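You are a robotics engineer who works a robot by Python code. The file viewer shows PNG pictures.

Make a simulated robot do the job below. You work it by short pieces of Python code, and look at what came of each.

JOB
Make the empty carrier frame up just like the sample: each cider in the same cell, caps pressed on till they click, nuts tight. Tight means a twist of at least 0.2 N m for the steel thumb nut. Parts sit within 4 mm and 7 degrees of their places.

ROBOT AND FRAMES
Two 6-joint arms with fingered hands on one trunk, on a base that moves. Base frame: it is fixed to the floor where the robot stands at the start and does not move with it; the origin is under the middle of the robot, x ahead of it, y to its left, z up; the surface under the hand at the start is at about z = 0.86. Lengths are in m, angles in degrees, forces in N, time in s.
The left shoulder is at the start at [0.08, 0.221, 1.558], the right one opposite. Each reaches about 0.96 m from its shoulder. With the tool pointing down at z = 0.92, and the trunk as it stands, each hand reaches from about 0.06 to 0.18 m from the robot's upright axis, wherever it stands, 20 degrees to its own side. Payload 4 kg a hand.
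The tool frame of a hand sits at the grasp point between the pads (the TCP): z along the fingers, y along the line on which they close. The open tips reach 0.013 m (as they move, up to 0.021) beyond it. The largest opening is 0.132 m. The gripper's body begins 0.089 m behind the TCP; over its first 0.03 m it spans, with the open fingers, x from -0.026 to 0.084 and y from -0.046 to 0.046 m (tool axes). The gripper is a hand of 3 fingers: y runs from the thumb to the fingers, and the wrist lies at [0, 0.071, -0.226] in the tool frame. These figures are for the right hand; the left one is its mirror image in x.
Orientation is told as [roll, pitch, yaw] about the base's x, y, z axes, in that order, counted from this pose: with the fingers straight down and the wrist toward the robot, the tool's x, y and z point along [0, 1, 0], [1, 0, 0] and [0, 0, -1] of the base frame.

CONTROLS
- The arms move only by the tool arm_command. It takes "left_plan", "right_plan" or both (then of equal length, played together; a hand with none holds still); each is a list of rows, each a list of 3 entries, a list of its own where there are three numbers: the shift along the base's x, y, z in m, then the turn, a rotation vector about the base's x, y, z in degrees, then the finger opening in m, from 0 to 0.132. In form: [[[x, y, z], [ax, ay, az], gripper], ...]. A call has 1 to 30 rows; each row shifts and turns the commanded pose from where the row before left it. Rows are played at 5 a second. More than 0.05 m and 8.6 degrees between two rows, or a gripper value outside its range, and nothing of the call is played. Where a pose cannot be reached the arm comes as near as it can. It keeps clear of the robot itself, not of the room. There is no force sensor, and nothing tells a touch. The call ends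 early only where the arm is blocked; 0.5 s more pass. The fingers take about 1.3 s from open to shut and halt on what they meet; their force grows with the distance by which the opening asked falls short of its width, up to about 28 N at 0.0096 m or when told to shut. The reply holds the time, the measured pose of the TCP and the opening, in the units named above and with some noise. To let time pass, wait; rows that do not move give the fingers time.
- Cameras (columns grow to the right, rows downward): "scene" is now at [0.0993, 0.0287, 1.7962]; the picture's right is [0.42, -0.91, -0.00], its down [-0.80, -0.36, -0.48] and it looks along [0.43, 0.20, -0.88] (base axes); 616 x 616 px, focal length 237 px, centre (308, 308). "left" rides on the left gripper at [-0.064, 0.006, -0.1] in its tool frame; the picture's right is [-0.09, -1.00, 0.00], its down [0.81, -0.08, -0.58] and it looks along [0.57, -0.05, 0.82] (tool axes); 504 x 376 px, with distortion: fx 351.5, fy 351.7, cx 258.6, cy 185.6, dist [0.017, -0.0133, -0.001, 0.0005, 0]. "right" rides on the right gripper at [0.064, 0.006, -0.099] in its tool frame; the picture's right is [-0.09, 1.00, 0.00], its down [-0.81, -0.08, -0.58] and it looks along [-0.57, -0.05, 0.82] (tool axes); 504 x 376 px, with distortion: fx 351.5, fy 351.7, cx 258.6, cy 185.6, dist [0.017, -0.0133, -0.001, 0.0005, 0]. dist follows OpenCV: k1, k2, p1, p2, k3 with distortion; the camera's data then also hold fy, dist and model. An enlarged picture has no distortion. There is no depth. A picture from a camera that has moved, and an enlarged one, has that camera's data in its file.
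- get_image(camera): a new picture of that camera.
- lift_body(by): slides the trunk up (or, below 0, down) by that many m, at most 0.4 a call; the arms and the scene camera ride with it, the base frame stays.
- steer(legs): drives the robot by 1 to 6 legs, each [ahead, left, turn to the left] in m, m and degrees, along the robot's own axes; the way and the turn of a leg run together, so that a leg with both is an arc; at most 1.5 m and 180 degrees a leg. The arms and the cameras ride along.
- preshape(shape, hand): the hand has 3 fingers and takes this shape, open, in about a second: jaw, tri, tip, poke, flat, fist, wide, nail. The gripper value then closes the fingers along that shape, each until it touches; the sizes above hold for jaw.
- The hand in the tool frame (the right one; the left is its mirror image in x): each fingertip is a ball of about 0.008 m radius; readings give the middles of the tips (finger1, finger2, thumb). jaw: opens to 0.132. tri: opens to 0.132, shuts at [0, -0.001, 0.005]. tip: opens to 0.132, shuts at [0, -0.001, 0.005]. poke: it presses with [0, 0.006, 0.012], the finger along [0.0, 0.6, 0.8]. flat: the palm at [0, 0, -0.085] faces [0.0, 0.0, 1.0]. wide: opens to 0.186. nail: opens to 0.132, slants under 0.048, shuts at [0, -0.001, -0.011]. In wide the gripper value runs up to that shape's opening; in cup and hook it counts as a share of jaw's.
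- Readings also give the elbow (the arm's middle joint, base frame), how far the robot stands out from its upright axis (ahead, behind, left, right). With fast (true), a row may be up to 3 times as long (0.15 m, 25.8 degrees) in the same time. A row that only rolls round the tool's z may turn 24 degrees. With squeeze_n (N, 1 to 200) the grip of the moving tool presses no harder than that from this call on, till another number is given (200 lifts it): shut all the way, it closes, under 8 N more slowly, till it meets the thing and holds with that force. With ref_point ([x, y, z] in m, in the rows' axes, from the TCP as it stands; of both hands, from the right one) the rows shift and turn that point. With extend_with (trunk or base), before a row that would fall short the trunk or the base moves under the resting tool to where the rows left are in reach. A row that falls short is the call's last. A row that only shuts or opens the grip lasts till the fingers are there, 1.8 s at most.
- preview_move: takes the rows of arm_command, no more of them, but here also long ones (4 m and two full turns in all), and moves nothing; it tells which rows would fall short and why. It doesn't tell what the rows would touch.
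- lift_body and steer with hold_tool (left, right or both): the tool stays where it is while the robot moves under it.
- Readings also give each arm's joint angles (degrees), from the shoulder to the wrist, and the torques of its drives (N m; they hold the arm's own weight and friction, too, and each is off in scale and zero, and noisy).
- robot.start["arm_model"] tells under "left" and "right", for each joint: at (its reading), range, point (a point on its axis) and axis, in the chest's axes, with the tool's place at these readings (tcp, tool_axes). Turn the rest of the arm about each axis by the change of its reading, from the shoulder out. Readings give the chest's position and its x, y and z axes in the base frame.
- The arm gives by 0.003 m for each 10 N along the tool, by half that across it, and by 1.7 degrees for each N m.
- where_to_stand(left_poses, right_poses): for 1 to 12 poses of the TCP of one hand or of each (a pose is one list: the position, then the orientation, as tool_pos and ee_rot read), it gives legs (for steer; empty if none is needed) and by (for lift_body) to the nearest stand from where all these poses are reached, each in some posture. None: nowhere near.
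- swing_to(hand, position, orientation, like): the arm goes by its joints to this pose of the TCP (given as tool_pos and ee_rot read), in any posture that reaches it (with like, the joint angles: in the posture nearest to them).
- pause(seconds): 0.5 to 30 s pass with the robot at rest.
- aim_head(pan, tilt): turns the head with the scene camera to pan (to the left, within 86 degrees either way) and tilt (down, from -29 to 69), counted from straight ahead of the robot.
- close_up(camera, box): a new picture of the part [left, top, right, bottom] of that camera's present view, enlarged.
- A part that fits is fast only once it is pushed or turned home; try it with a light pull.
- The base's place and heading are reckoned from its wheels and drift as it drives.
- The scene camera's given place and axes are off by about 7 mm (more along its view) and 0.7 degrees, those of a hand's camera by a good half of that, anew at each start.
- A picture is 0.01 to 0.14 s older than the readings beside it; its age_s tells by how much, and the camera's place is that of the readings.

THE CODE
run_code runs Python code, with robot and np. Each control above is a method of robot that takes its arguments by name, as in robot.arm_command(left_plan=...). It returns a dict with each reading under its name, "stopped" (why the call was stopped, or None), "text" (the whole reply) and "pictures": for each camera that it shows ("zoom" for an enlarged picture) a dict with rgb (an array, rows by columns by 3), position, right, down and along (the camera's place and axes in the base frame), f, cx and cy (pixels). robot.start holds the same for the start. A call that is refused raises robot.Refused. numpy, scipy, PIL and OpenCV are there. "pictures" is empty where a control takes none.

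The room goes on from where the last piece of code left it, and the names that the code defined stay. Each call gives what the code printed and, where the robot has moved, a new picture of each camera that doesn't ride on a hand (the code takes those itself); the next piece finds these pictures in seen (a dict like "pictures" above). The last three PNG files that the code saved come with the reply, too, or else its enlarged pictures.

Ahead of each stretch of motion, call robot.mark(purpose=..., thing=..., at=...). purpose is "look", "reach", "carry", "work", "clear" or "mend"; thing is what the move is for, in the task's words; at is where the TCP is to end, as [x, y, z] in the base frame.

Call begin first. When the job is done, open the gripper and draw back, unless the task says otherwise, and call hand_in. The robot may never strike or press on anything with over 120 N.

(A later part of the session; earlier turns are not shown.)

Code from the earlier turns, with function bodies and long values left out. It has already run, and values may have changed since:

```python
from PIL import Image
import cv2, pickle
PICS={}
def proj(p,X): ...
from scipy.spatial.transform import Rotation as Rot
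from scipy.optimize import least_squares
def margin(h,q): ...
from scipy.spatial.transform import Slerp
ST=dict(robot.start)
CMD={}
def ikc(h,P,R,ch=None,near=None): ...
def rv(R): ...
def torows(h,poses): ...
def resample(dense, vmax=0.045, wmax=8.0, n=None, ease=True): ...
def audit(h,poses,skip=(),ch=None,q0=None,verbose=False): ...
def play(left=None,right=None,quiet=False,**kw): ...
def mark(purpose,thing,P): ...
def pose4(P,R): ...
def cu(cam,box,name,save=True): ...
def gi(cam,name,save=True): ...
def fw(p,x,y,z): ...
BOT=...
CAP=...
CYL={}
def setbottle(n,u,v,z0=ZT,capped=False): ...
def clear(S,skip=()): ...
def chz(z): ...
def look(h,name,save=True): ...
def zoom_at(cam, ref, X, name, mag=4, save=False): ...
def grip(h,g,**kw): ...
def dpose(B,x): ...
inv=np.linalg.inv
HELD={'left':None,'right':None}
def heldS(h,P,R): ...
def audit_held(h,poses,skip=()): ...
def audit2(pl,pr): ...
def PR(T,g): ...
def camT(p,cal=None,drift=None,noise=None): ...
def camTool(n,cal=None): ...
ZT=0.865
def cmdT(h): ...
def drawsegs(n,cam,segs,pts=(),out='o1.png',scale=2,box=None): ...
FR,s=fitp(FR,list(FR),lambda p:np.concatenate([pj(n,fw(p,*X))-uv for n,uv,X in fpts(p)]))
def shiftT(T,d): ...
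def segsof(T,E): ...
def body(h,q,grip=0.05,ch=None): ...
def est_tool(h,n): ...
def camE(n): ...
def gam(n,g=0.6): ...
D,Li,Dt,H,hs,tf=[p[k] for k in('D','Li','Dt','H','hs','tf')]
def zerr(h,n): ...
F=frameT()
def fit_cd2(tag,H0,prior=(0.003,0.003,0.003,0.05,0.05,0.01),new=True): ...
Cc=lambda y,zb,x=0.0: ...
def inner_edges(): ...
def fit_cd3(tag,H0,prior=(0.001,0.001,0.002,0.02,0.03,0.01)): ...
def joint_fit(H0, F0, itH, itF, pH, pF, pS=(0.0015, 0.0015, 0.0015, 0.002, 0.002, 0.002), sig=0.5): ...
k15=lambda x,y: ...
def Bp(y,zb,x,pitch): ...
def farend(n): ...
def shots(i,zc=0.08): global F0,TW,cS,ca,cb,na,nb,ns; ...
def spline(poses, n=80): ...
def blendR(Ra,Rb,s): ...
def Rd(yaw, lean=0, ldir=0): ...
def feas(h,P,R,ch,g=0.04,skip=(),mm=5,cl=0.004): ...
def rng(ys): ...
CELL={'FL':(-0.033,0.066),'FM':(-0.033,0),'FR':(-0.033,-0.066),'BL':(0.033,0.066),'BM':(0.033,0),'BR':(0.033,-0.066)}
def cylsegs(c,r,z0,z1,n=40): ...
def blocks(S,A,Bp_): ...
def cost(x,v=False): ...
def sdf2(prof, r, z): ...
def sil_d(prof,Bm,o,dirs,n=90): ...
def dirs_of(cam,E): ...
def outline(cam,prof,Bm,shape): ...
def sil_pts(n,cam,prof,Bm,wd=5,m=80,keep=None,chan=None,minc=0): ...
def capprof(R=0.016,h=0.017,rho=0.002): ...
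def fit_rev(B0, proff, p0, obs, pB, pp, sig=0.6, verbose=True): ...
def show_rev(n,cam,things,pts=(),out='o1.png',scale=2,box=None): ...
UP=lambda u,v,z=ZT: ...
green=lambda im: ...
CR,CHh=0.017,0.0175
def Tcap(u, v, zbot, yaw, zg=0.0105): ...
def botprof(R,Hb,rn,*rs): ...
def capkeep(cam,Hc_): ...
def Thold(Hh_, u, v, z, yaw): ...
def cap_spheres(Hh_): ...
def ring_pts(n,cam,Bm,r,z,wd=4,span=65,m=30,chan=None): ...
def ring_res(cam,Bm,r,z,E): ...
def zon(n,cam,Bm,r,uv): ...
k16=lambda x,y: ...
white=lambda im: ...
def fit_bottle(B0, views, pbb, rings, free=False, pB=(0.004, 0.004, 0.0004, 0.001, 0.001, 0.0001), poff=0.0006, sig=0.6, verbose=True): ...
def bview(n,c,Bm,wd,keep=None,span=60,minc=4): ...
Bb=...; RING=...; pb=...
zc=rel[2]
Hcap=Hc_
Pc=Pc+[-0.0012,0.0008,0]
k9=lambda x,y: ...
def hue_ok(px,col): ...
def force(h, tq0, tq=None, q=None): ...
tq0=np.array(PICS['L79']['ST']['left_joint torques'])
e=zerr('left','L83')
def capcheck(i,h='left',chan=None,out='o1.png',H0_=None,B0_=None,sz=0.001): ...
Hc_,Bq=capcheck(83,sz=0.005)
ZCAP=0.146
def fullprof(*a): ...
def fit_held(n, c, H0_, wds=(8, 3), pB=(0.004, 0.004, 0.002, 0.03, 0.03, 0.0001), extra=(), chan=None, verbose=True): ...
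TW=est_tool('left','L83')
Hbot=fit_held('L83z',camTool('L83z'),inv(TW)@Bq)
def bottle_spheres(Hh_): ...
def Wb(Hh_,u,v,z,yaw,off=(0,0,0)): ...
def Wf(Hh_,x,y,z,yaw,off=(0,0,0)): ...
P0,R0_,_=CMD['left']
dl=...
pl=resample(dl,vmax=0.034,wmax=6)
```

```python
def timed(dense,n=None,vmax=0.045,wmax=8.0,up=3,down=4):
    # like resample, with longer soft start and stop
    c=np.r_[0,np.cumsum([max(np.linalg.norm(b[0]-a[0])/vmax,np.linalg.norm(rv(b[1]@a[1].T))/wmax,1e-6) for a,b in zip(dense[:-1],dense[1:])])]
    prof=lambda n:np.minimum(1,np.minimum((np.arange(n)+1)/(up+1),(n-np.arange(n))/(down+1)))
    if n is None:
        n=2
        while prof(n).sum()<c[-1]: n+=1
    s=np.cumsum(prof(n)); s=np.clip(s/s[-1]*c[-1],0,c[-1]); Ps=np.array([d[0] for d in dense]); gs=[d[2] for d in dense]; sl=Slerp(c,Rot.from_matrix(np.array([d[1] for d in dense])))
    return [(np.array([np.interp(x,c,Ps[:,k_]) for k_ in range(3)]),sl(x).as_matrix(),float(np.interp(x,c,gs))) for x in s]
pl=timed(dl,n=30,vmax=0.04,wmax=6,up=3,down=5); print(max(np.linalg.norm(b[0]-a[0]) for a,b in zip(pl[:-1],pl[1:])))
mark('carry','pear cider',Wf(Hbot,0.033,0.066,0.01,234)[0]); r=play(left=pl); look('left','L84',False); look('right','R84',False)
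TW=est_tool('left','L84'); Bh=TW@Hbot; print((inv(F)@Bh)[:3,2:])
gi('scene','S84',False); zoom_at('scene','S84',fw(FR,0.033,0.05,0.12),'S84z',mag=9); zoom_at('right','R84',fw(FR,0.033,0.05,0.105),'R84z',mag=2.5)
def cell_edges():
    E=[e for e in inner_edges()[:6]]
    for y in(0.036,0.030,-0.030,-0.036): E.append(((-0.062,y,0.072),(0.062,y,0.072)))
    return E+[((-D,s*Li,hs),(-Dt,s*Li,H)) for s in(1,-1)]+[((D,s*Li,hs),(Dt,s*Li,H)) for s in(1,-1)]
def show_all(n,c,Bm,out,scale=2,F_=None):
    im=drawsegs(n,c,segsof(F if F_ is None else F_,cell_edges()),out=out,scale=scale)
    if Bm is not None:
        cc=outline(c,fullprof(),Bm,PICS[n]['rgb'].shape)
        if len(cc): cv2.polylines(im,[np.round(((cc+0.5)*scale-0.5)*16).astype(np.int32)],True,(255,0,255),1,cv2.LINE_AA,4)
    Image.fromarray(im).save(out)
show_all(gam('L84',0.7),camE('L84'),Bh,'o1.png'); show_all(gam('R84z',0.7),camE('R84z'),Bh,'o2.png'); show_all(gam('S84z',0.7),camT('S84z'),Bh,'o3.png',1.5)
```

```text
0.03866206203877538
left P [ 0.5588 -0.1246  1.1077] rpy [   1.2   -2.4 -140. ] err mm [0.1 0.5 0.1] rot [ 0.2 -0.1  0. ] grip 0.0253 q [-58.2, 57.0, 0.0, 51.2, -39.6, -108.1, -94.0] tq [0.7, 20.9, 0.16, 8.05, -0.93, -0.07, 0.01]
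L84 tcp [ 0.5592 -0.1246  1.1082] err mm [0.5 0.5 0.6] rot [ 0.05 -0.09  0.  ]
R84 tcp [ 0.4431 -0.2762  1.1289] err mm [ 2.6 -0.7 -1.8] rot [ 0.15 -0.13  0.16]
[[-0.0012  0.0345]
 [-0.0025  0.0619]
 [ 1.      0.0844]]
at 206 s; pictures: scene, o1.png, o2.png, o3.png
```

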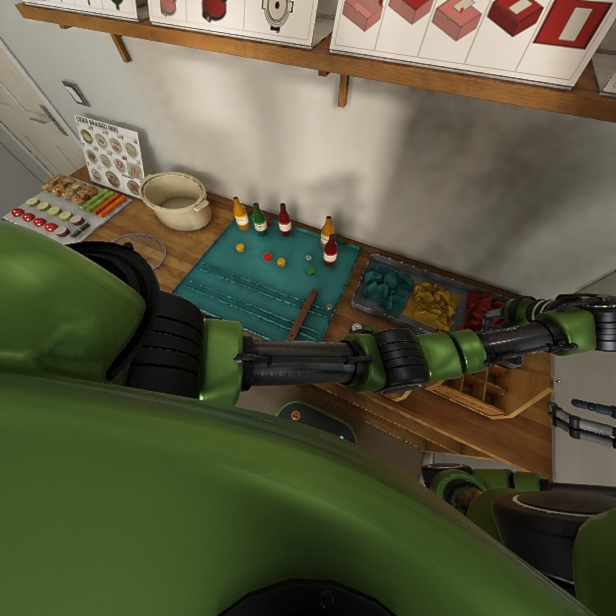

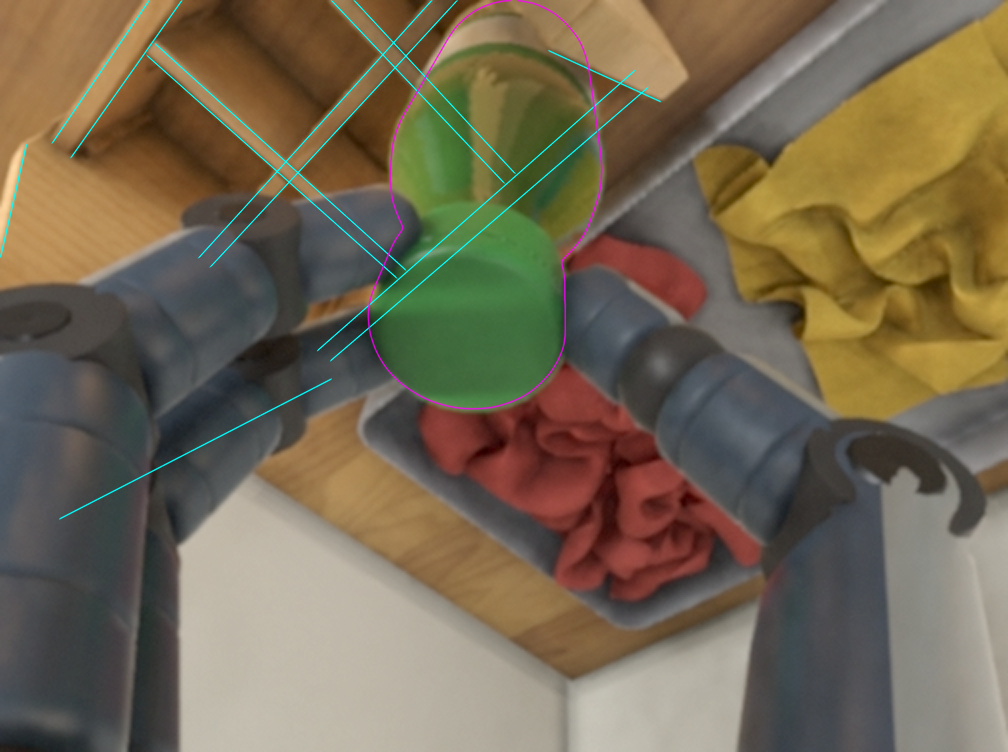

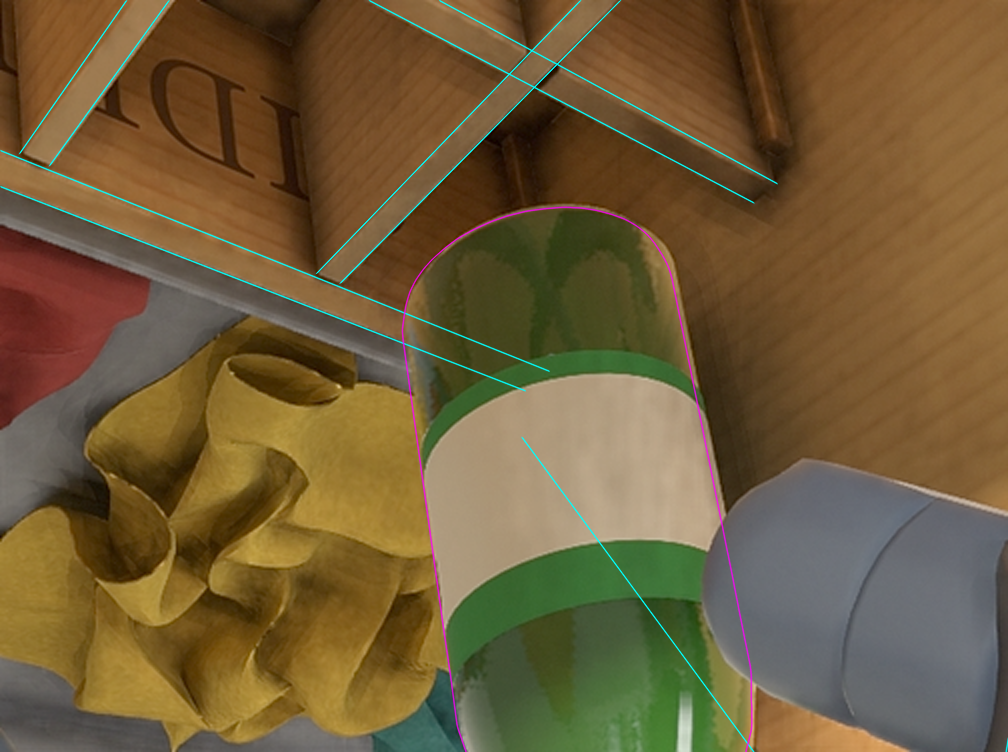

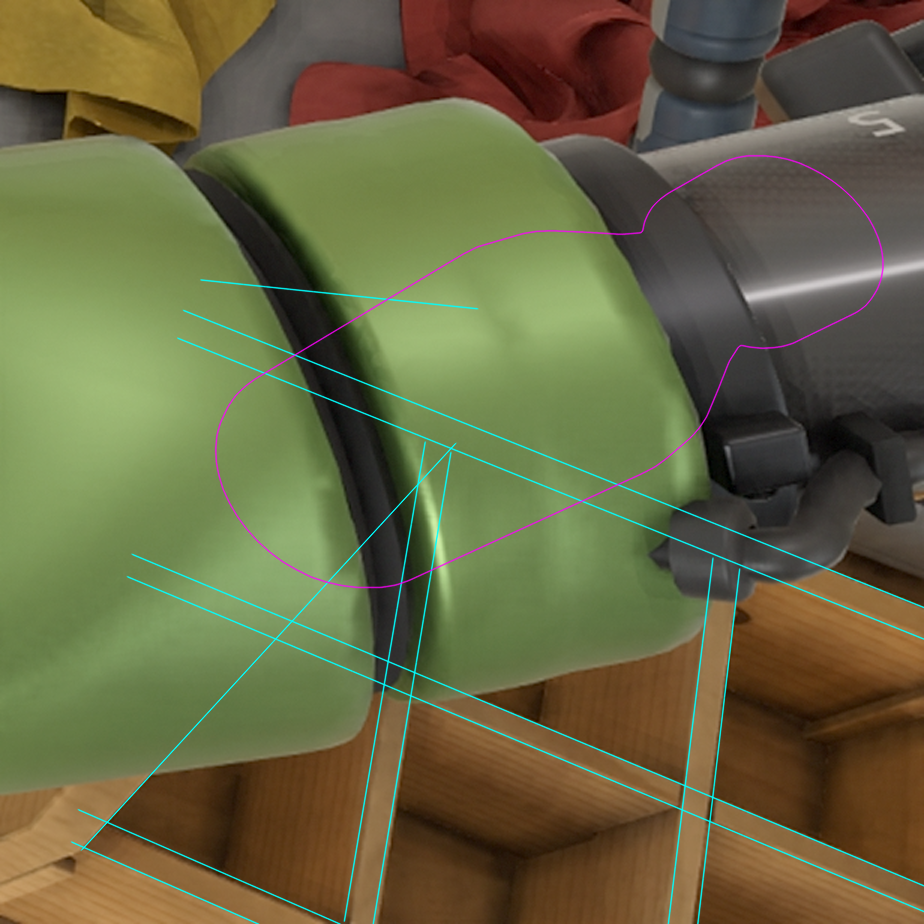

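```python
def Bf(x,y,z,Bnow,dyaw=0): 
    # upright pose at this place in the frame, turned by dyaw from Bnow
    a=np.arctan2(Bnow[1,0],Bnow[0,0])+np.radians(dyaw); return pose4(fw(FR,x,y,z),Rot.from_euler('z',a).as_matrix())
Bnow=Bh; T0=cmdT('left'); cw=lambda x,y,z,dy:PR(Bf(x,y,z,Bnow,dy)@inv(Bnow)@T0,0.0)
tq0=np.array(ST['left_joint torques']); e0=TW[:3,3]-CMD['left'][0]
W_=[cw(0.0342,0.0640,0.083,1),cw(0.034,0.0662,0.079,2),cw(0.034,0.0666,0.074,3),cw(0.034,0.0666,0.068,4),cw(0.034,0.0666,0.062,5)]
r=play(left=W_); e=zerr('left','L85'); print(e0,e,force('left',tq0))
if e[2]-e0[2]<0.003:
    W_=[cw(0.034,0.0666,z,dy) for z,dy in((0.054,7),(0.041,10),(0.028,13),(0.018,14),(0.012,14),(0.008,14))]; audit('left',W_)
    r=play(left=W_); e=zerr('left','L86'); print(e,force('left',tq0)); TW=est_tool('left','L86'); Bh=TW@Hbot; print((inv(F)@Bh)[:3,2:])
look('right','R86',False); zoom_at('right','R86',fw(FR,0.033,0.05,0.105),'R86z',mag=2.5); show_all(gam('R86z',0.7),camE('R86z'),Bh,'o2.png'); gi('left','L86'); 
```

```text
left P [ 0.5584 -0.1202  1.0862] rpy [   1.4   -2.6 -135. ] err mm [ 0.2 -0.4  1. ] rot [ 0.1 -0.1  0. ] grip 0.0253 q [-58.0, 56.2, 0.0, 49.2, -39.2, -108.9, -88.3] tq [-0.02, 20.24, 0.25, 7.02, -0.74, -0.11, 0.07]
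L85 tcp [ 0.5578 -0.1205  1.0861] err mm [-0.5 -0.7  0.8] rot [ 0.15 -0.13  0.05]
[0.0003 0.0005 0.0004] [-0.0002 -0.0005  0.0009] [0.6 0.3 1.3]
left 6 rows; joint margin (np.float64(7.4), 0) max dq 4.3 clear ((0.008, 'frame', 26), 4) q end [ -57.   59.    0.   34.  -36. -104.  -74.]
left P [ 0.5552 -0.1213  1.0346] rpy [   1.4   -2.5 -126. ] err mm [-2.6 -1.5  3.4] rot [ 0.2 -0.1  0. ] grip 0.0253 q [-57.8, 58.1, 0.0, 36.6, -36.5, -105.8, -74.3] tq [0.04, 19.41, 0.34, 6.4, -0.26, 0.09, 0.16]
L86 tcp [ 0.5572 -0.12    1.0356] err mm [-0.5 -0.2  4.3] rot [ 0.18 -0.13  0.03]
[-0.0015 -0.0008  0.0039] [1.  1.5 3.4]
[[-0.0017  0.0326]
 [-0.0007  0.0653]
 [ 1.      0.0115]]
R86 tcp [ 0.4421 -0.2758  1.1289] err mm [ 1.7 -0.3 -1.7] rot [ 0.24 -0.12  0.12]
at 209 s; pictures: scene, o2.png, L86.png
```

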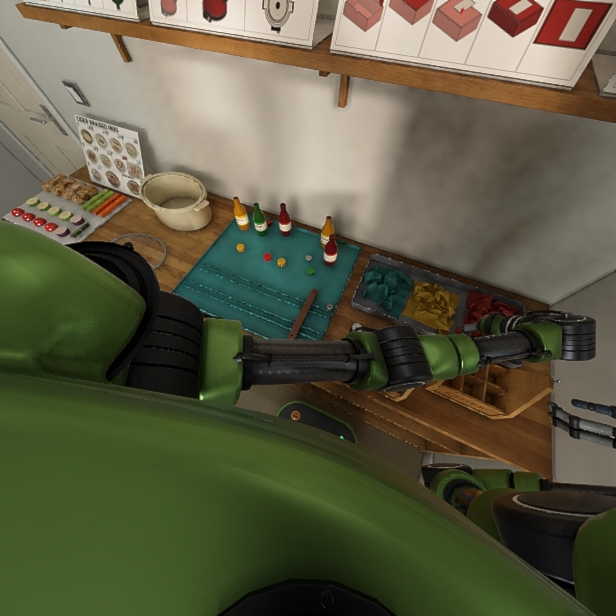

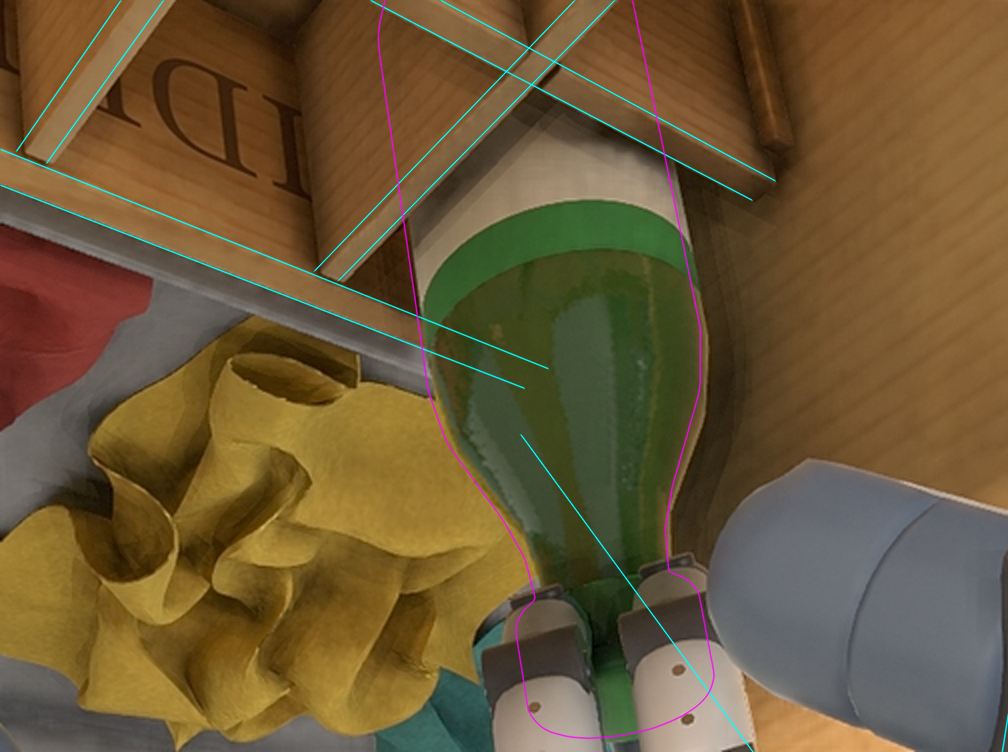

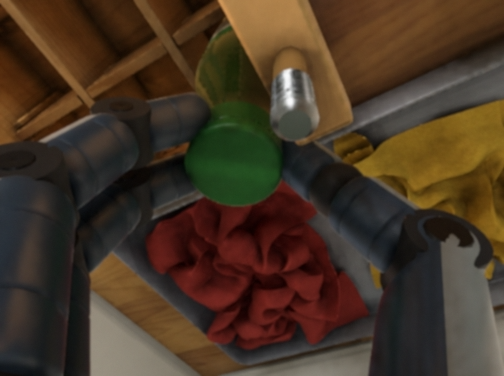

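```python
HELD['left']=None
def setcapped(n,u,v,z0): CYL[n]=(u,v,0.028,z0,z0+0.105); CYL[n+'n']=(u,v,0.0172,z0,z0+0.164)
setcapped('pBL',*fw(FR,0.034,0.0665,0.010))
gi('scene','S86',False); zoom_at('scene','S86',[0.729,0.636,0.875],'S86c',mag=14); c=camT('S86c')
red=lambda im:im[...,0]-im[...,1]; yel=lambda im:im[...,0]-im[...,2]; CH={'g':green,'r':red,'y':yel}
def locate_cap(k_,n,c,wds=(8,3),keep=None,show=None):
    Bc=UP(*CAP[k_])
    for wd in wds:
        E=sil_pts(n,c,capprof(CR,CHh),Bc,wd,m=60,chan=CH[k_[0]],keep=keep); Bc,_=fit_rev(Bc,capprof,(CR,CHh),[(c,E)],(0.005,0.005,0.0002,1e-4,1e-4,1e-4),(1e-4,1e-4),verbose=wd==wds[-1])
    CAP[k_]=(Bc[0,3],Bc[1,3]); CYL[k_]=(*CAP[k_],0.017,ZT,ZT+CHh); print(k_,np.round(CAP[k_],4))
    if show: show_rev(n,c,[(capprof(CR,CHh),Bc)],pts=E,out=show,scale=1.5)
    return Bc
locate_cap('r1','S86c',c,show='o1.png'); locate_cap('y1','S86c',c)
P0,R0_,_=CMD['left']; Tr=shiftT(Tcap(*CAP['r1'],ZT,232),[0,0,0.04]); G=0.048
dl=spline([(P0+[0,0,0.003],R0_,0.040),(P0+[0,0,0.03],R0_,0.040),(np.array([0.585,-0.112,1.11]),Rd(212),0.040),(np.array([0.635,0.0,1.125]),Rd(195),G),(np.array([0.665,0.25,1.085]),Rd(203),G),(np.array([0.695,0.50,1.01]),Rd(220),G),(Tr[:3,3]+[-0.006,-0.03,0.022],Tr[:3,:3],G),PR(Tr,G)],n=160)
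pl=timed(dl,vmax=0.047,wmax=7.5,up=2,down=3); pl=[(P0+[0,0,0.002],R0_,0.040),(P0+[0,0,0.003],R0_,0.040)]+[(p[0],p[1],0.040 if i<8 else G) for i,p in enumerate(pl)]
audit('left',pl,skip=('pBLn',)); print([clear(body('left',ikc('left',p[0],p[1]),p[2]))[:2] for p in pl[:12]]); audit2(pl[:8],[tuple(CMD['right'])])
```

```text
shift [ 0.  0. -0.] tilt [-0.  0.] sd [0.2 0.2 0.2] [0.01 0.01] prof mm [16.9 17.5] res [0.15]
r1 [0.7273 0.6714]
shift [ 0. -0. -0.] tilt [-0. -0.] sd [0.2 0.1 0.2] [0.01 0.01] prof mm [16.9 17.5] res [0.16]
y1 [0.7275 0.6014]
left 27 rows; joint margin (np.float64(6.9), 3) max dq 11.1 clear ((0.004, 'frame', 26), 0) q end [  21.   32.    0.   64.  -21.  -64. -145.]
[(0.0, 'pBLn'), (0.0, 'pBLn'), (0.003, 'pBLn'), (0.02, 'pBLn'), (0.026, 'frame'), (0.026, 'frame'), (0.031, 'frame'), (0.047, 'frame'), (0.069, 'sampleH'), (0.052, 'sampleH'), (0.042, 'sampleH'), (0.037, 'sampleH')]
hand to hand [0.103 0.103 0.109 0.113 0.12  0.129 0.144 0.169]
at 209 s; pictures: o1.png
```

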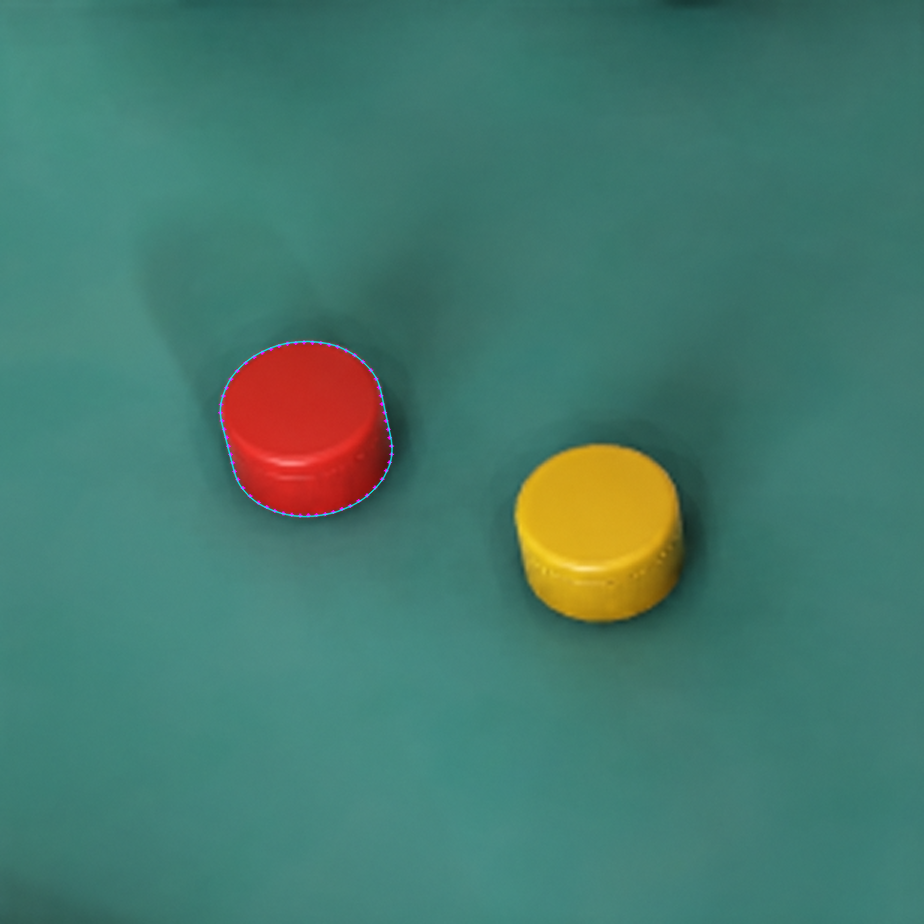

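```python
Tg=shiftT(Tcap(*CAP['r1'],ZT,232),[0.0005,-0.001,0.0003]); Pg,Rg=Tg[:3,3],Tg[:3,:3]
dl=spline([(P0+[0,0,0.003],R0_,0.040),(P0+[0,0,0.03],R0_,0.040),(np.array([0.585,-0.112,1.11]),Rd(212),0.040),(np.array([0.64,0.0,1.125]),Rd(195),G),(np.array([0.67,0.25,1.09]),Rd(203),G),(np.array([0.695,0.50,1.015]),Rd(220),G),(Pg+[-0.005,-0.025,0.06],Rg,G),(Pg+[0,0,0.024],Rg,G),(Pg,Rg,G)],n=200)
pl=timed(dl,n=28,vmax=0.047,wmax=7.5,up=2,down=4); print(max(np.linalg.norm(b[0]-a[0]) for a,b in zip(pl[:-1],pl[1:]))); pl=[(P0+[0,0,0.002],R0_,0.040),(P0+[0,0,0.003],R0_,0.040)]+[(p[0],p[1],0.040 if i<8 else G) for i,p in enumerate(pl)]
q=audit('left',pl[3:],skip=('table','r1')); print([clear(body('left',ikc('left',p[0],p[1]),p[2]),('table',))[:2] for p in pl[-6:]])
mark('clear','pear cider',pl[4][0]); mark('reach','red cap',Pg)
r=play(left=pl); look('left','L87',False); TW=est_tool('left','L87'); Bc=locate_cap('r1','L87',camE('L87'),wds=(6,2),show='o1.png'); print((inv(TW)@Bc)[:3,3])
look('right','R87',False); zoom_at('right','R87',fw(FR,0.033,0.05,0.12),'R87z',mag=2.2); show_all(gam('R87z',0.7),camE('R87z'),UP(*fw(FR,0.034,0.0665,0.010)),'o2.png')
```

```text
0.04201487069375284
left 27 rows; joint margin (np.float64(6.9), 0) max dq 10.2 clear ((0.01, 'y1', 27), 26) q end [  21.   33.    0.   57.  -22.  -57. -142.]
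[(0.076, 'y1'), (0.054, 'r1'), (0.032, 'r1'), (0.016, 'r1'), (0.007, 'r1'), (0.006, 'r1')]
left P [0.728  0.6706 0.8811] rpy [   0.    -1.7 -128. ] err mm [-0.5 -0.6  0.8] rot [-0.2  0.1 -0. ] grip 0.0484 q [21.1, 31.5, 0.0, 59.7, -21.8, -58.8, -143.1] tq [-0.59, 15.59, 0.11, 7.2, -0.5, 0.21, 0.1]
L87 tcp [0.7284 0.671  0.8812] err mm [-0.1 -0.2  0.9] rot [-0.1   0.07 -0.04]
shift [ 0.  0. -0.] tilt [-0.  0.] sd [0.1 0.1 0.2] [0.01 0.01] prof mm [17.  17.5] res [0.13]
r1 [0.7271 0.6715]
[-0.0013 -0.0003  0.0162]
R87 tcp [ 0.4434 -0.2747  1.1292] err mm [ 3.   0.9 -1.4] rot [ 0.03 -0.15  0.11]
at 216 s; pictures: scene, o1.png, o2.png
```

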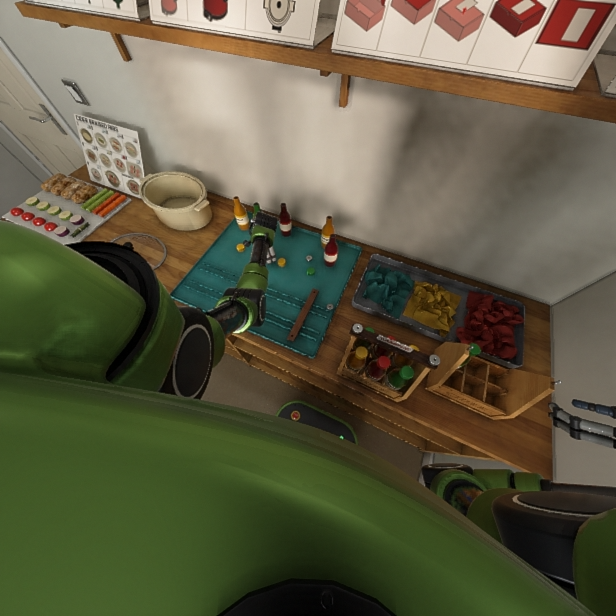

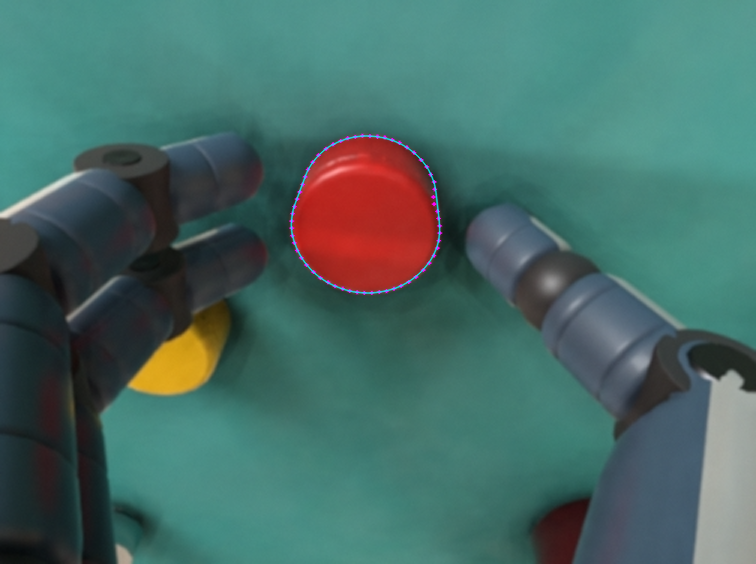

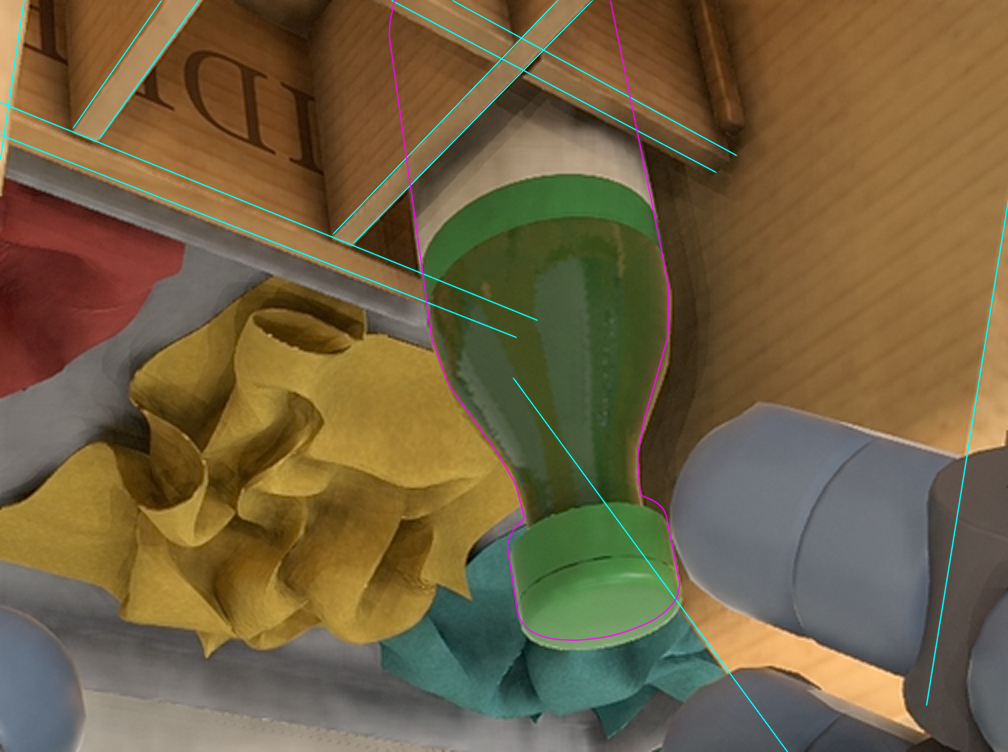

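```python
grip('left',0.0,squeeze_n=20); r=play(left=[tuple(CMD['left'])],quiet=True); print(ST['left_grip_width'])
def cap_in_hand(h,i,H0_,chan,pB=(0.003,0.003,0.0007,0.03,0.03,1e-4),out='o1.png',wds=(12,3)):
    n=f'{h[0].upper()}{i}'; look(h,n,False); cu(h,[140,0,375,220] if h=='left' else [150,0,385,220],n+'z',False); c=camTool(n+'z'); Hc_=H0_
    for wd in wds:
        E=sil_pts(n+'z',c,capprof(CR,CHh),Hc_,wd,m=80,keep=capkeep(c,Hc_),chan=chan); Hc_,_=fit_rev(Hc_,capprof,(CR,CHh),[(c,E)],pB,(5e-5,1e-4),verbose=wd==wds[-1])
    print('cap in hand',Hc_[:3,3],Hc_[:3,2])
    if out: show_rev(n+'z',c,[(capprof(CR,CHh),Hc_)],pts=E,out=out,scale=1.5)
    return Hc_
Hcap=cap_in_hand('left',88,shiftT(inv(TW)@Bc,[0.001,0.0025,0]),red); CYL.pop('r1')
def locate_bottle(k_,n,c,wds=(8,3),keep=None,show=None):
    Bq=UP(*BOT[k_])
    for wd in wds:
        V=[bview(n,c,Bq,wd,keep=keep)]; Bq,_,_=fit_bottle(Bq,V,pb,RING,pB=(0.004,0.004,0.0002,1e-4,1e-4,1e-4),verbose=wd==wds[-1])
    BOT[k_]=(Bq[0,3],Bq[1,3]); setbottle(k_,*BOT[k_]); print(k_,np.round(BOT[k_],4))
    if show: show_rev(n,c,[(botprof(*pb),Bq)],pts=np.concatenate([V[0][1]]+[E for E in V[0][2] if len(E)]),out=show,scale=1.5)
    return Bq
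gi('scene','S88',False); zoom_at('scene','S88',[0.85,0.43,0.95],'S88b',mag=9); Bb=locate_bottle('b6','S88b',camT('S88b'),show='o2.png')
```

```text
clock 217.8 grip 0.0276 [[-0.0125, 0.0205, 0.005], [0.0122, 0.0186, 0.0048], [0.0006, -0.022, 0.0023]]
0.028
L88 tcp [0.7285 0.671  0.8812] err mm [-0.  -0.3  0.9] rot [-0.1   0.07 -0.03]
shift [-0.1  0.   0.2] tilt [-0.1   0.13] sd [0.2 0.2 0.3] [0.62 0.51] prof mm [17.  17.5] res [0.17]
cap in hand [-0.0017 -0.0003  0.0153] [-0.003   0.0395 -0.9992]
shift [ 0.  0. -0.] tilt [ 0. -0.] sd [0.2 0.1 0.2] [0.01 0.01] offs [] res [0.64, 0.13, 0.14]
b6 [0.8169 0.4106]
at 218 s; pictures: scene, o1.png, o2.png
```

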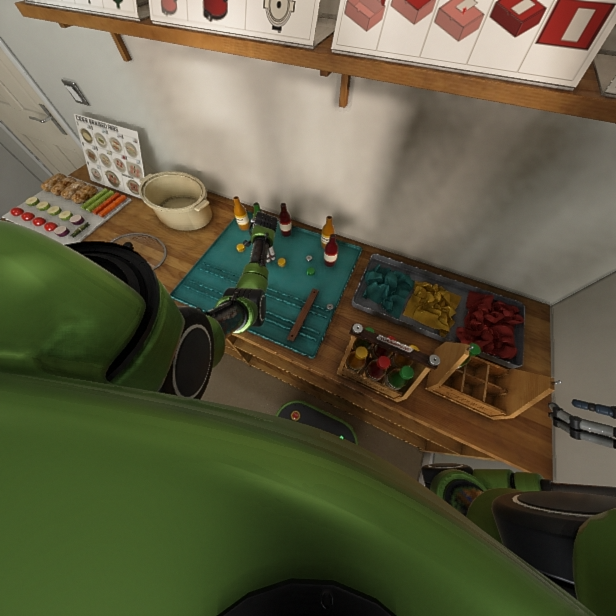

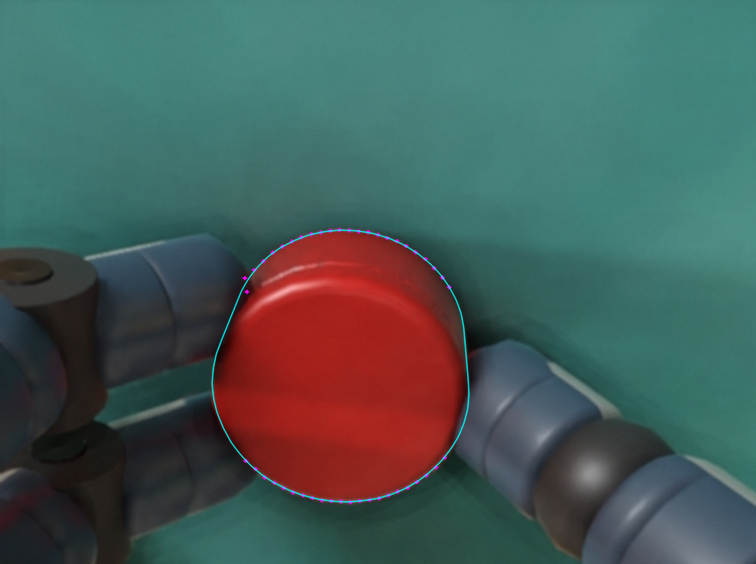

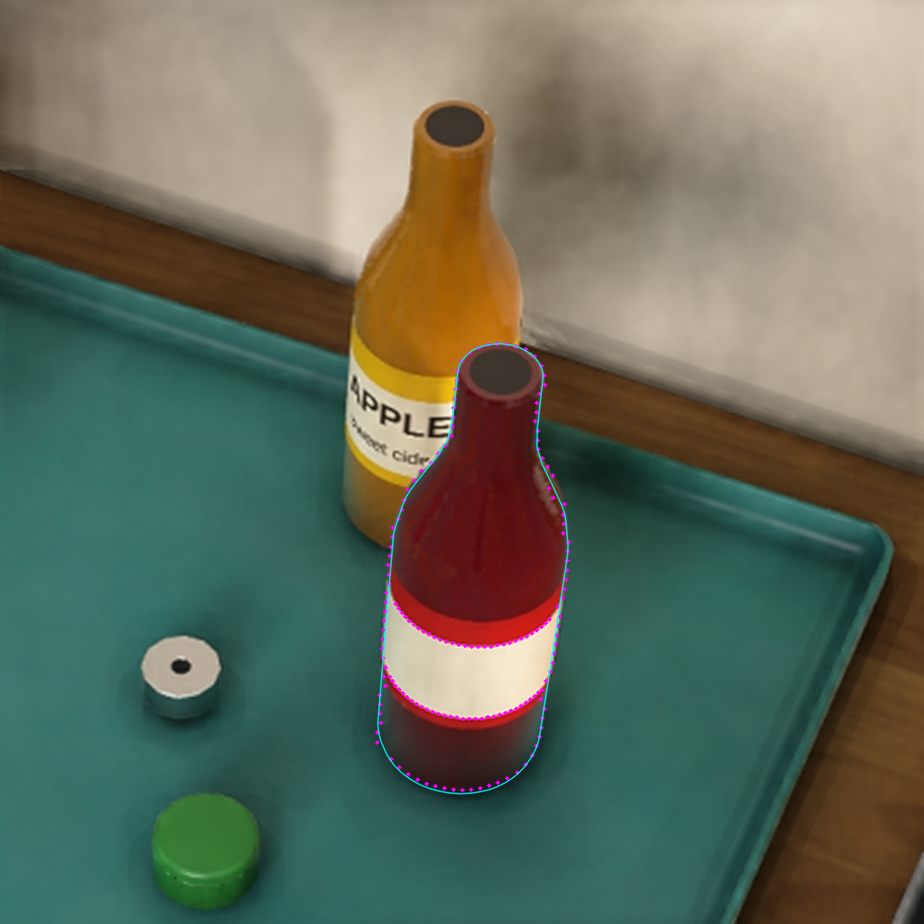

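```python
HB=0.1605; pb[1]=HB
def cap_path(h,Hc_,b,yaw,off=(0,0,0),side=None):
    Th=shiftT(Thold(Hc_,*BOT[b],ZT+HB+0.006,yaw),-np.array(off)); P0,R0_,_=CMD[h]; Ph,Rh=Th[:3,3].copy(),Th[:3,:3].copy(); d=(P0-Ph)*[1,1,0]; d/=np.linalg.norm(d)
    dl=spline([(P0,R0_,0.0),(P0+[0,0,0.025]-0.002*d,R0_,0.0),(P0+(Ph-P0)*[0.35,0.35,0.72],blendR(R0_,Rh,0.5),0.0),(Ph+0.045*d+[0,0,0.014],Rh,0.0),(Ph+0.006*d+[0,0,0.008],Rh,0.0),(Ph,Rh,0.0)])
    return timed(dl,vmax=0.04,wmax=7,up=3,down=3)
HELD['left']=cap_spheres(Hcap); pl=cap_path('left',Hcap,'b6',192); audit('left',pl,skip=('table',)); audit_held('left',pl,skip=('table',))
mark('carry','red cap',pl[-1][0]-[0,0,0.02]); r=play(left=pl); look('left','L89',False); Hcap,Bb=capcheck(89,chan=None)
```

```text
left 13 rows; joint margin (np.float64(1.2), 9) max dq 5.6 clear ((0.015, 'b6n', 26), 12) q end [  -2.   41.    0.   71.   -9.  -75. -167.]
left held clear ((0.013, 'b6n', 0), 12) [0.037, 0.038, 0.045, 0.061, 0.081, 0.102, 0.112, 0.088, 0.06, 0.036, 0.025, 0.02, 0.013]
left P [0.8189 0.4096 1.0466] rpy [  -0.3   -2.1 -168. ] err mm [ 1.4  0.6 -0.1] rot [ 0.2 -0.1 -0. ] grip 0.028 q [-1.7, 40.5, 0.0, 72.3, -8.9, -75.9, -167.0] tq [0.45, 16.85, 0.27, 7.41, -0.05, 0.38, 0.12]
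L89 tcp [0.8188 0.4091 1.0464] err mm [ 1.3  0.2 -0.4] rot [ 0.11 -0.07 -0.04]
shift [-0.  0.  0.] tilt [ 0.01 -0.01] sd [0.2 0.2 0.4] [0.79 0.57] prof mm [17.  17.5] res [0.59]
shift [0.1 0.1 0.1] tilt [ 0.02 -0.04] sd [0.1 0.1 0.8] [0.09 0.1 ] offs [] res [1.03, 0.15, 0.23]
cap in hand [-0.0018 -0.0003  0.0149] bottle [0.8188 0.4108 0.8644] cap on bottle [-0.0005  0.0002  0.1672] tilt [-0.5  0.2]
at 221 s; pictures: scene, o1.png
```

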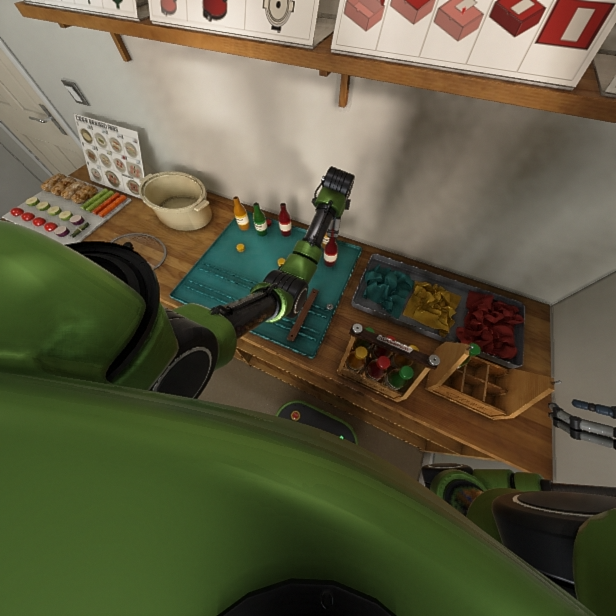

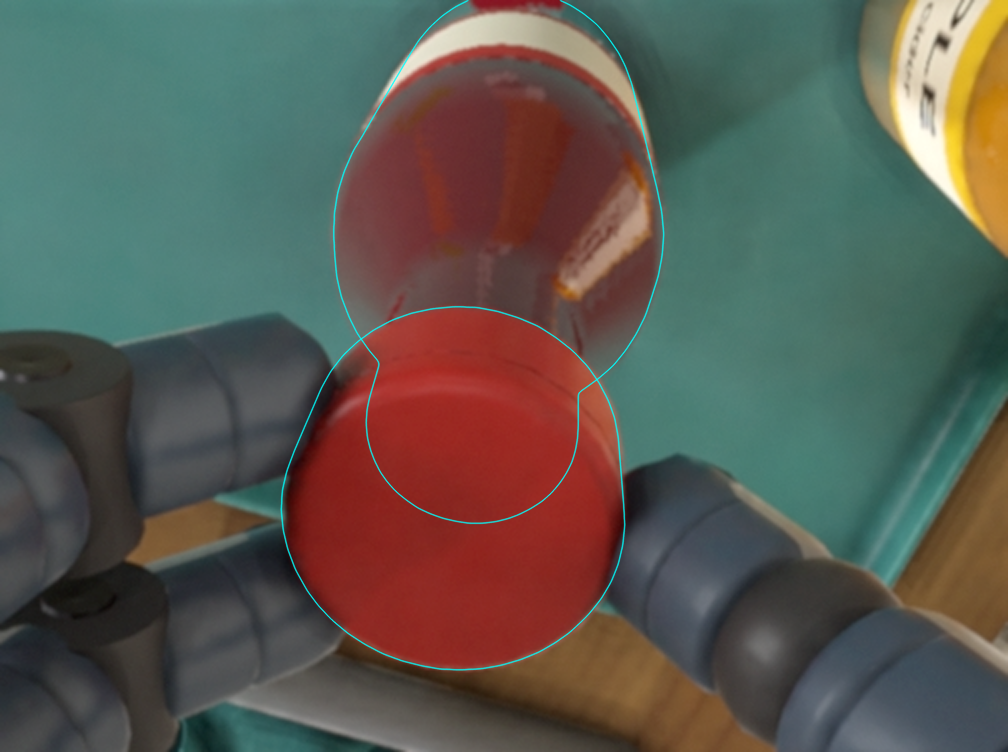

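```python
def press_cap(h,i,Hc_,Bq,name,over=0.022,corr=1.0):
    TW_=est_tool(h,f'{h[0].upper()}{i}'); P0,R0_,_=CMD[h]; rel=(inv(Bq)@TW_@Hc_)[:3,3]; zc=(TW_@Hc_)[2,3]-ZT; Pc=P0-corr*np.array([rel[0],rel[1],0]); e0=TW_[:3,3]-P0
    Wz=lambda zs:[(Pc+[0,0,z-zc],R0_,0.0) for z in zs]; mark('work',name,Pc+[0,0,0.147-zc])
    play(**{h:Wz((0.1645,0.160,0.155,0.151))},quiet=True); e=zerr(h,f'{h[0].upper()}{i}a'); tq=np.array(ST[h+'_joint torques']); print('on neck',e-e0)
    if e[2]-e0[2]>0.003: print('it rests on the rim'); return None
    play(**{h:Wz((0.147,0.141,0.135,0.147-over+0.003,0.147-over))},quiet=True); f_=force(h,tq); e=zerr(h,f'{h[0].upper()}{i}b'); print('pressed',f_,e-e0)
    if f_[2]<19:
        ex=min(0.012,(22-f_[2])/max(f_[2],8)*over); play(**{h:Wz((0.147-over-ex/2,0.147-over-ex))},quiet=True); print('pressed more',force(h,tq))
    play(**{h:Wz((0.133,0.143,0.150,0.154,0.156))},quiet=True); look(h,f'{h[0].upper()}{i}c',False); print('pull',force(h,tq)); return tq
tq0=press_cap('left',89,Hcap,Bb,'red cap')
if tq0 is not None: Hc_,Bq=capcheck('89c',sz=0.006,B0_=shiftT(Bb,[0,0,0.004]))
```

```text
L89a tcp [0.8184 0.4098 1.0321] err mm [0.4 1.  0.9] rot [ 0.13 -0.05 -0.04]
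on neck [-0.0009 -0.0001  0.0014]
L89b tcp [0.8208 0.4093 1.0218] err mm [ 2.8  0.4 16.6] rot [ 0.32 -0.85  0.02]
pressed [-2.9  1.1 22.2] [ 0.0008 -0.0005  0.0173]
L89c tcp [0.8187 0.4082 1.0374] err mm [ 0.8 -0.6  1.2] rot [ 0.07 -0.1  -0.06]
pull [ 0.2 -0.7 -3.1]
shift [0.1 0.  0. ] tilt [ 0.27 -0.62] sd [0.1 0.2 0.4] [0.85 0.67] prof mm [17.  17.5] res [0.34]
shift [0.2 0.3 2.3] tilt [-0.07 -0.12] sd [0.2 0.2 1.2] [0.1  0.14] offs [] res [1.02, 0.19, 0.27]
cap in hand [-0.0026 -0.0005  0.0133] bottle [0.8209 0.4104 0.8767] cap on bottle [-0.0002 -0.0001  0.1466] tilt [-3.6  1. ]
at 226 s; pictures: scene, o1.png
```

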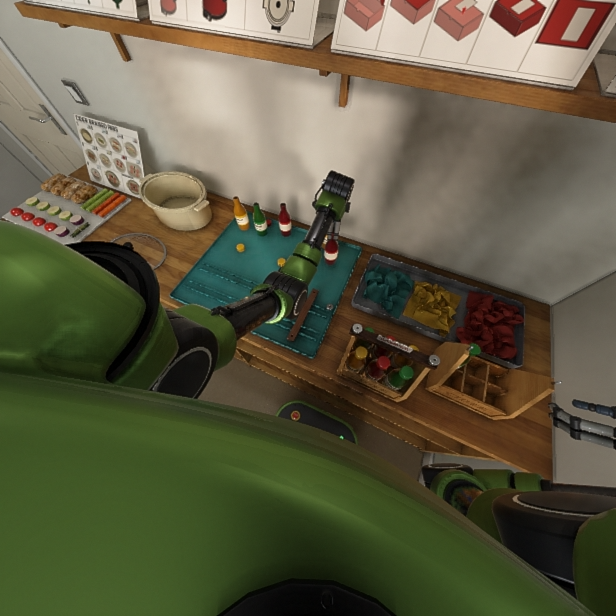

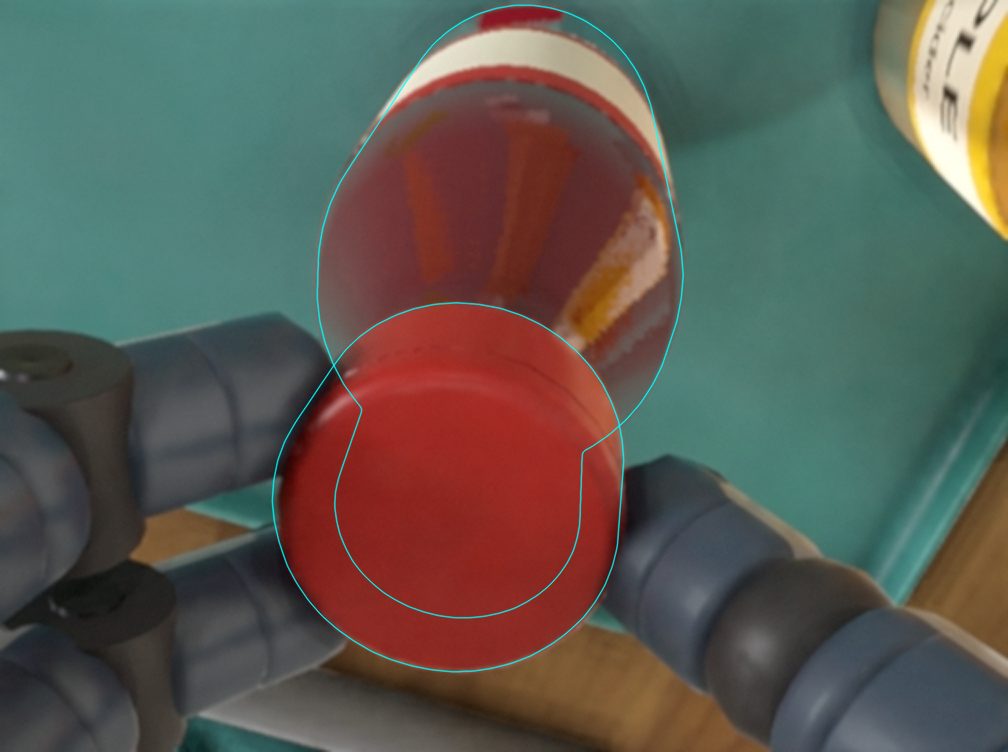

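```python
ZCAP=0.1468; TW=est_tool('left','L89c'); Hbot=fit_held('L89cz',camTool('L89cz'),inv(TW)@Bq); print('world axis',(TW@Hbot)[:3,2],(TW@Hbot)[:3,3])
HELD['left']=bottle_spheres(Hbot); CYL.pop('b6'); CYL.pop('b6n'); P0,R0_,_=CMD['left']
dl=spline([(P0,R0_,0.0),Wb(Hbot,0.812,0.40,0.905,191),Wb(Hbot,0.775,0.32,0.955,186),Wb(Hbot,0.70,0.14,0.99,176),Wf(Hbot,0.112,0.15,0.13,168),Wf(Hbot,0.100,0.06,0.125,166),Wf(Hbot,0.070,0.006,0.108,173),Wf(Hbot,0.036,0.0,0.09,180),Wf(Hbot,0.034,0.0,0.083,181)],n=160)
pl=timed(dl,vmax=0.038,wmax=6,up=3,down=5); audit('left',pl); audit_held('left',pl); audit2(pl[-8:],[tuple(CMD['right'])]); print([np.round(ikc('left',p[0],p[1])).tolist() for p in pl[::4]])
print(robot.preview_move(left_plan=torows('left',pl[::2][:-1]+[pl[-1],Wf(Hbot,0.034,0.0,0.06,184),Wf(Hbot,0.034,0.0,0.008,188)]))['text']); print(np.round(ikc('left',*Wf(Hbot,0.034,0.0,0.008,188)[:2])))
```

```text
foot in hand [-0.0011 -0.0095  0.1599] axis [-0.0113  0.0637 -0.9979] res [0.47, 0.78, 0.12, 0.17]
world axis [-0.0269  0.0022  0.9996] [0.8213 0.4104 0.8765]
left 24 rows; joint margin (np.float64(4.2), 2) max dq 12.1 clear ((0.038, 'sampleH', 8), 11) q end [ -60.   66.    0.   32.  -32.  -81. -119.]
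left held clear ((0.011, 'pBL', 4), 21) [0.018, 0.055, 0.049, 0.056, 0.069, 0.074, 0.076, 0.069, 0.025, 0.014, 0.013, 0.012]
hand to hand [0.182 0.164 0.146 0.122 0.099 0.082 0.075 0.073]
[[-2.0, 41.0, 0.0, 71.0, -9.0, -75.0, -167.0], [-10.0, 41.0, 0.0, 83.0, -10.0, -89.0, -167.0], [-23.0, 41.0, 0.0, 89.0, -14.0, -96.0, -163.0], [-37.0, 45.0, 0.0, 84.0, -18.0, -96.0, -157.0], [-49.0, 55.0, 0.0, 63.0, -21.0, -87.0, -149.0], [-58.0, 69.0, 0.0, 29.0, -30.0, -77.0, -125.0]]
left hand would fall short: row 14 (row 14: the arm is stretched; short by 0.025 m and 2.0 degrees; the last pose is in reach with the trunk moved by -0.05 m; with extend_with the robot looks for a place from which the rows are in reach)
left fingertips at the last pose, as now bent (base frame): [[0.561, -0.073, 1.029], [0.571, -0.095, 1.028], [0.604, -0.071, 1.028]]
Traceback (most recent call last):
  File "code199", line 5, in <module>
    print(robot.preview_move(left_plan=torows('left',pl[::2][:-1]+[pl[-1],Wf(Hbot,0.034,0.0,0.06,184),Wf(Hbot,0.034,0.0,0.008,188)]))['text']); print(np.round(ikc('left',*Wf(Hbot,0.034,0.0,0.008,188)[:2])))
                                                                                                                                                      ~~~~~~~~^^^^^^^^^^^^^^^^^^^^^^^^^^^^^^^^^^^^^^^^^^^^^^^
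TypeError: loop of ufunc does not support argument 0 of type NoneType which has no callable rint method
at 226 s; pictures: scene
```

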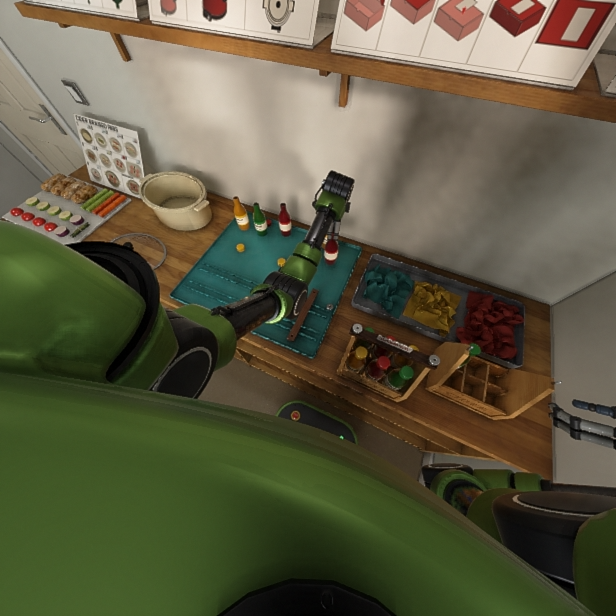

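```python
for z,yw,tz in((0.062,184,1.44),(0.017,184,1.395),(0.007,188,1.395)): print(z,np.round(ikc('left',*Wf(Hbot,0.034,0.0,z,yw)[:2],chz(tz))))
mark('carry','berry cider',Wf(Hbot,0.034,0.0,0.01,188)[0]); r=play(left=pl); look('left','L90',False); look('right','R90',False)
TW=est_tool('left','L90'); Bh=TW@Hbot; print((inv(F)@Bh)[:3,2:])
zoom_at('right','R90',fw(FR,0.033,0.0,0.105),'R90z',mag=2.2)
show_all(gam('L90',0.7),camE('L90'),Bh,'o1.png'); show_all(gam('R90z',0.7),camE('R90z'),Bh,'o2.png')
```

```text
0.062 [ -60.   68.    0.   25.  -34.  -78. -113.]
0.017 [ -60.   68.    0.   25.  -34.  -78. -113.]
Traceback (most recent call last):
  File "code200", line 1, in <module>
    for z,yw,tz in((0.062,184,1.44),(0.017,184,1.395),(0.007,188,1.395)): print(z,np.round(ikc('left',*Wf(Hbot,0.034,0.0,z,yw)[:2],chz(tz))))
                                                                                  ~~~~~~~~^^^^^^^^^^^^^^^^^^^^^^^^^^^^^^^^^^^^^^^^^^^^^^^^^^
TypeError: loop of ufunc does not support argument 0 of type NoneType which has no callable rint method
at 226 s; pictures: none, as the robot has not moved
```

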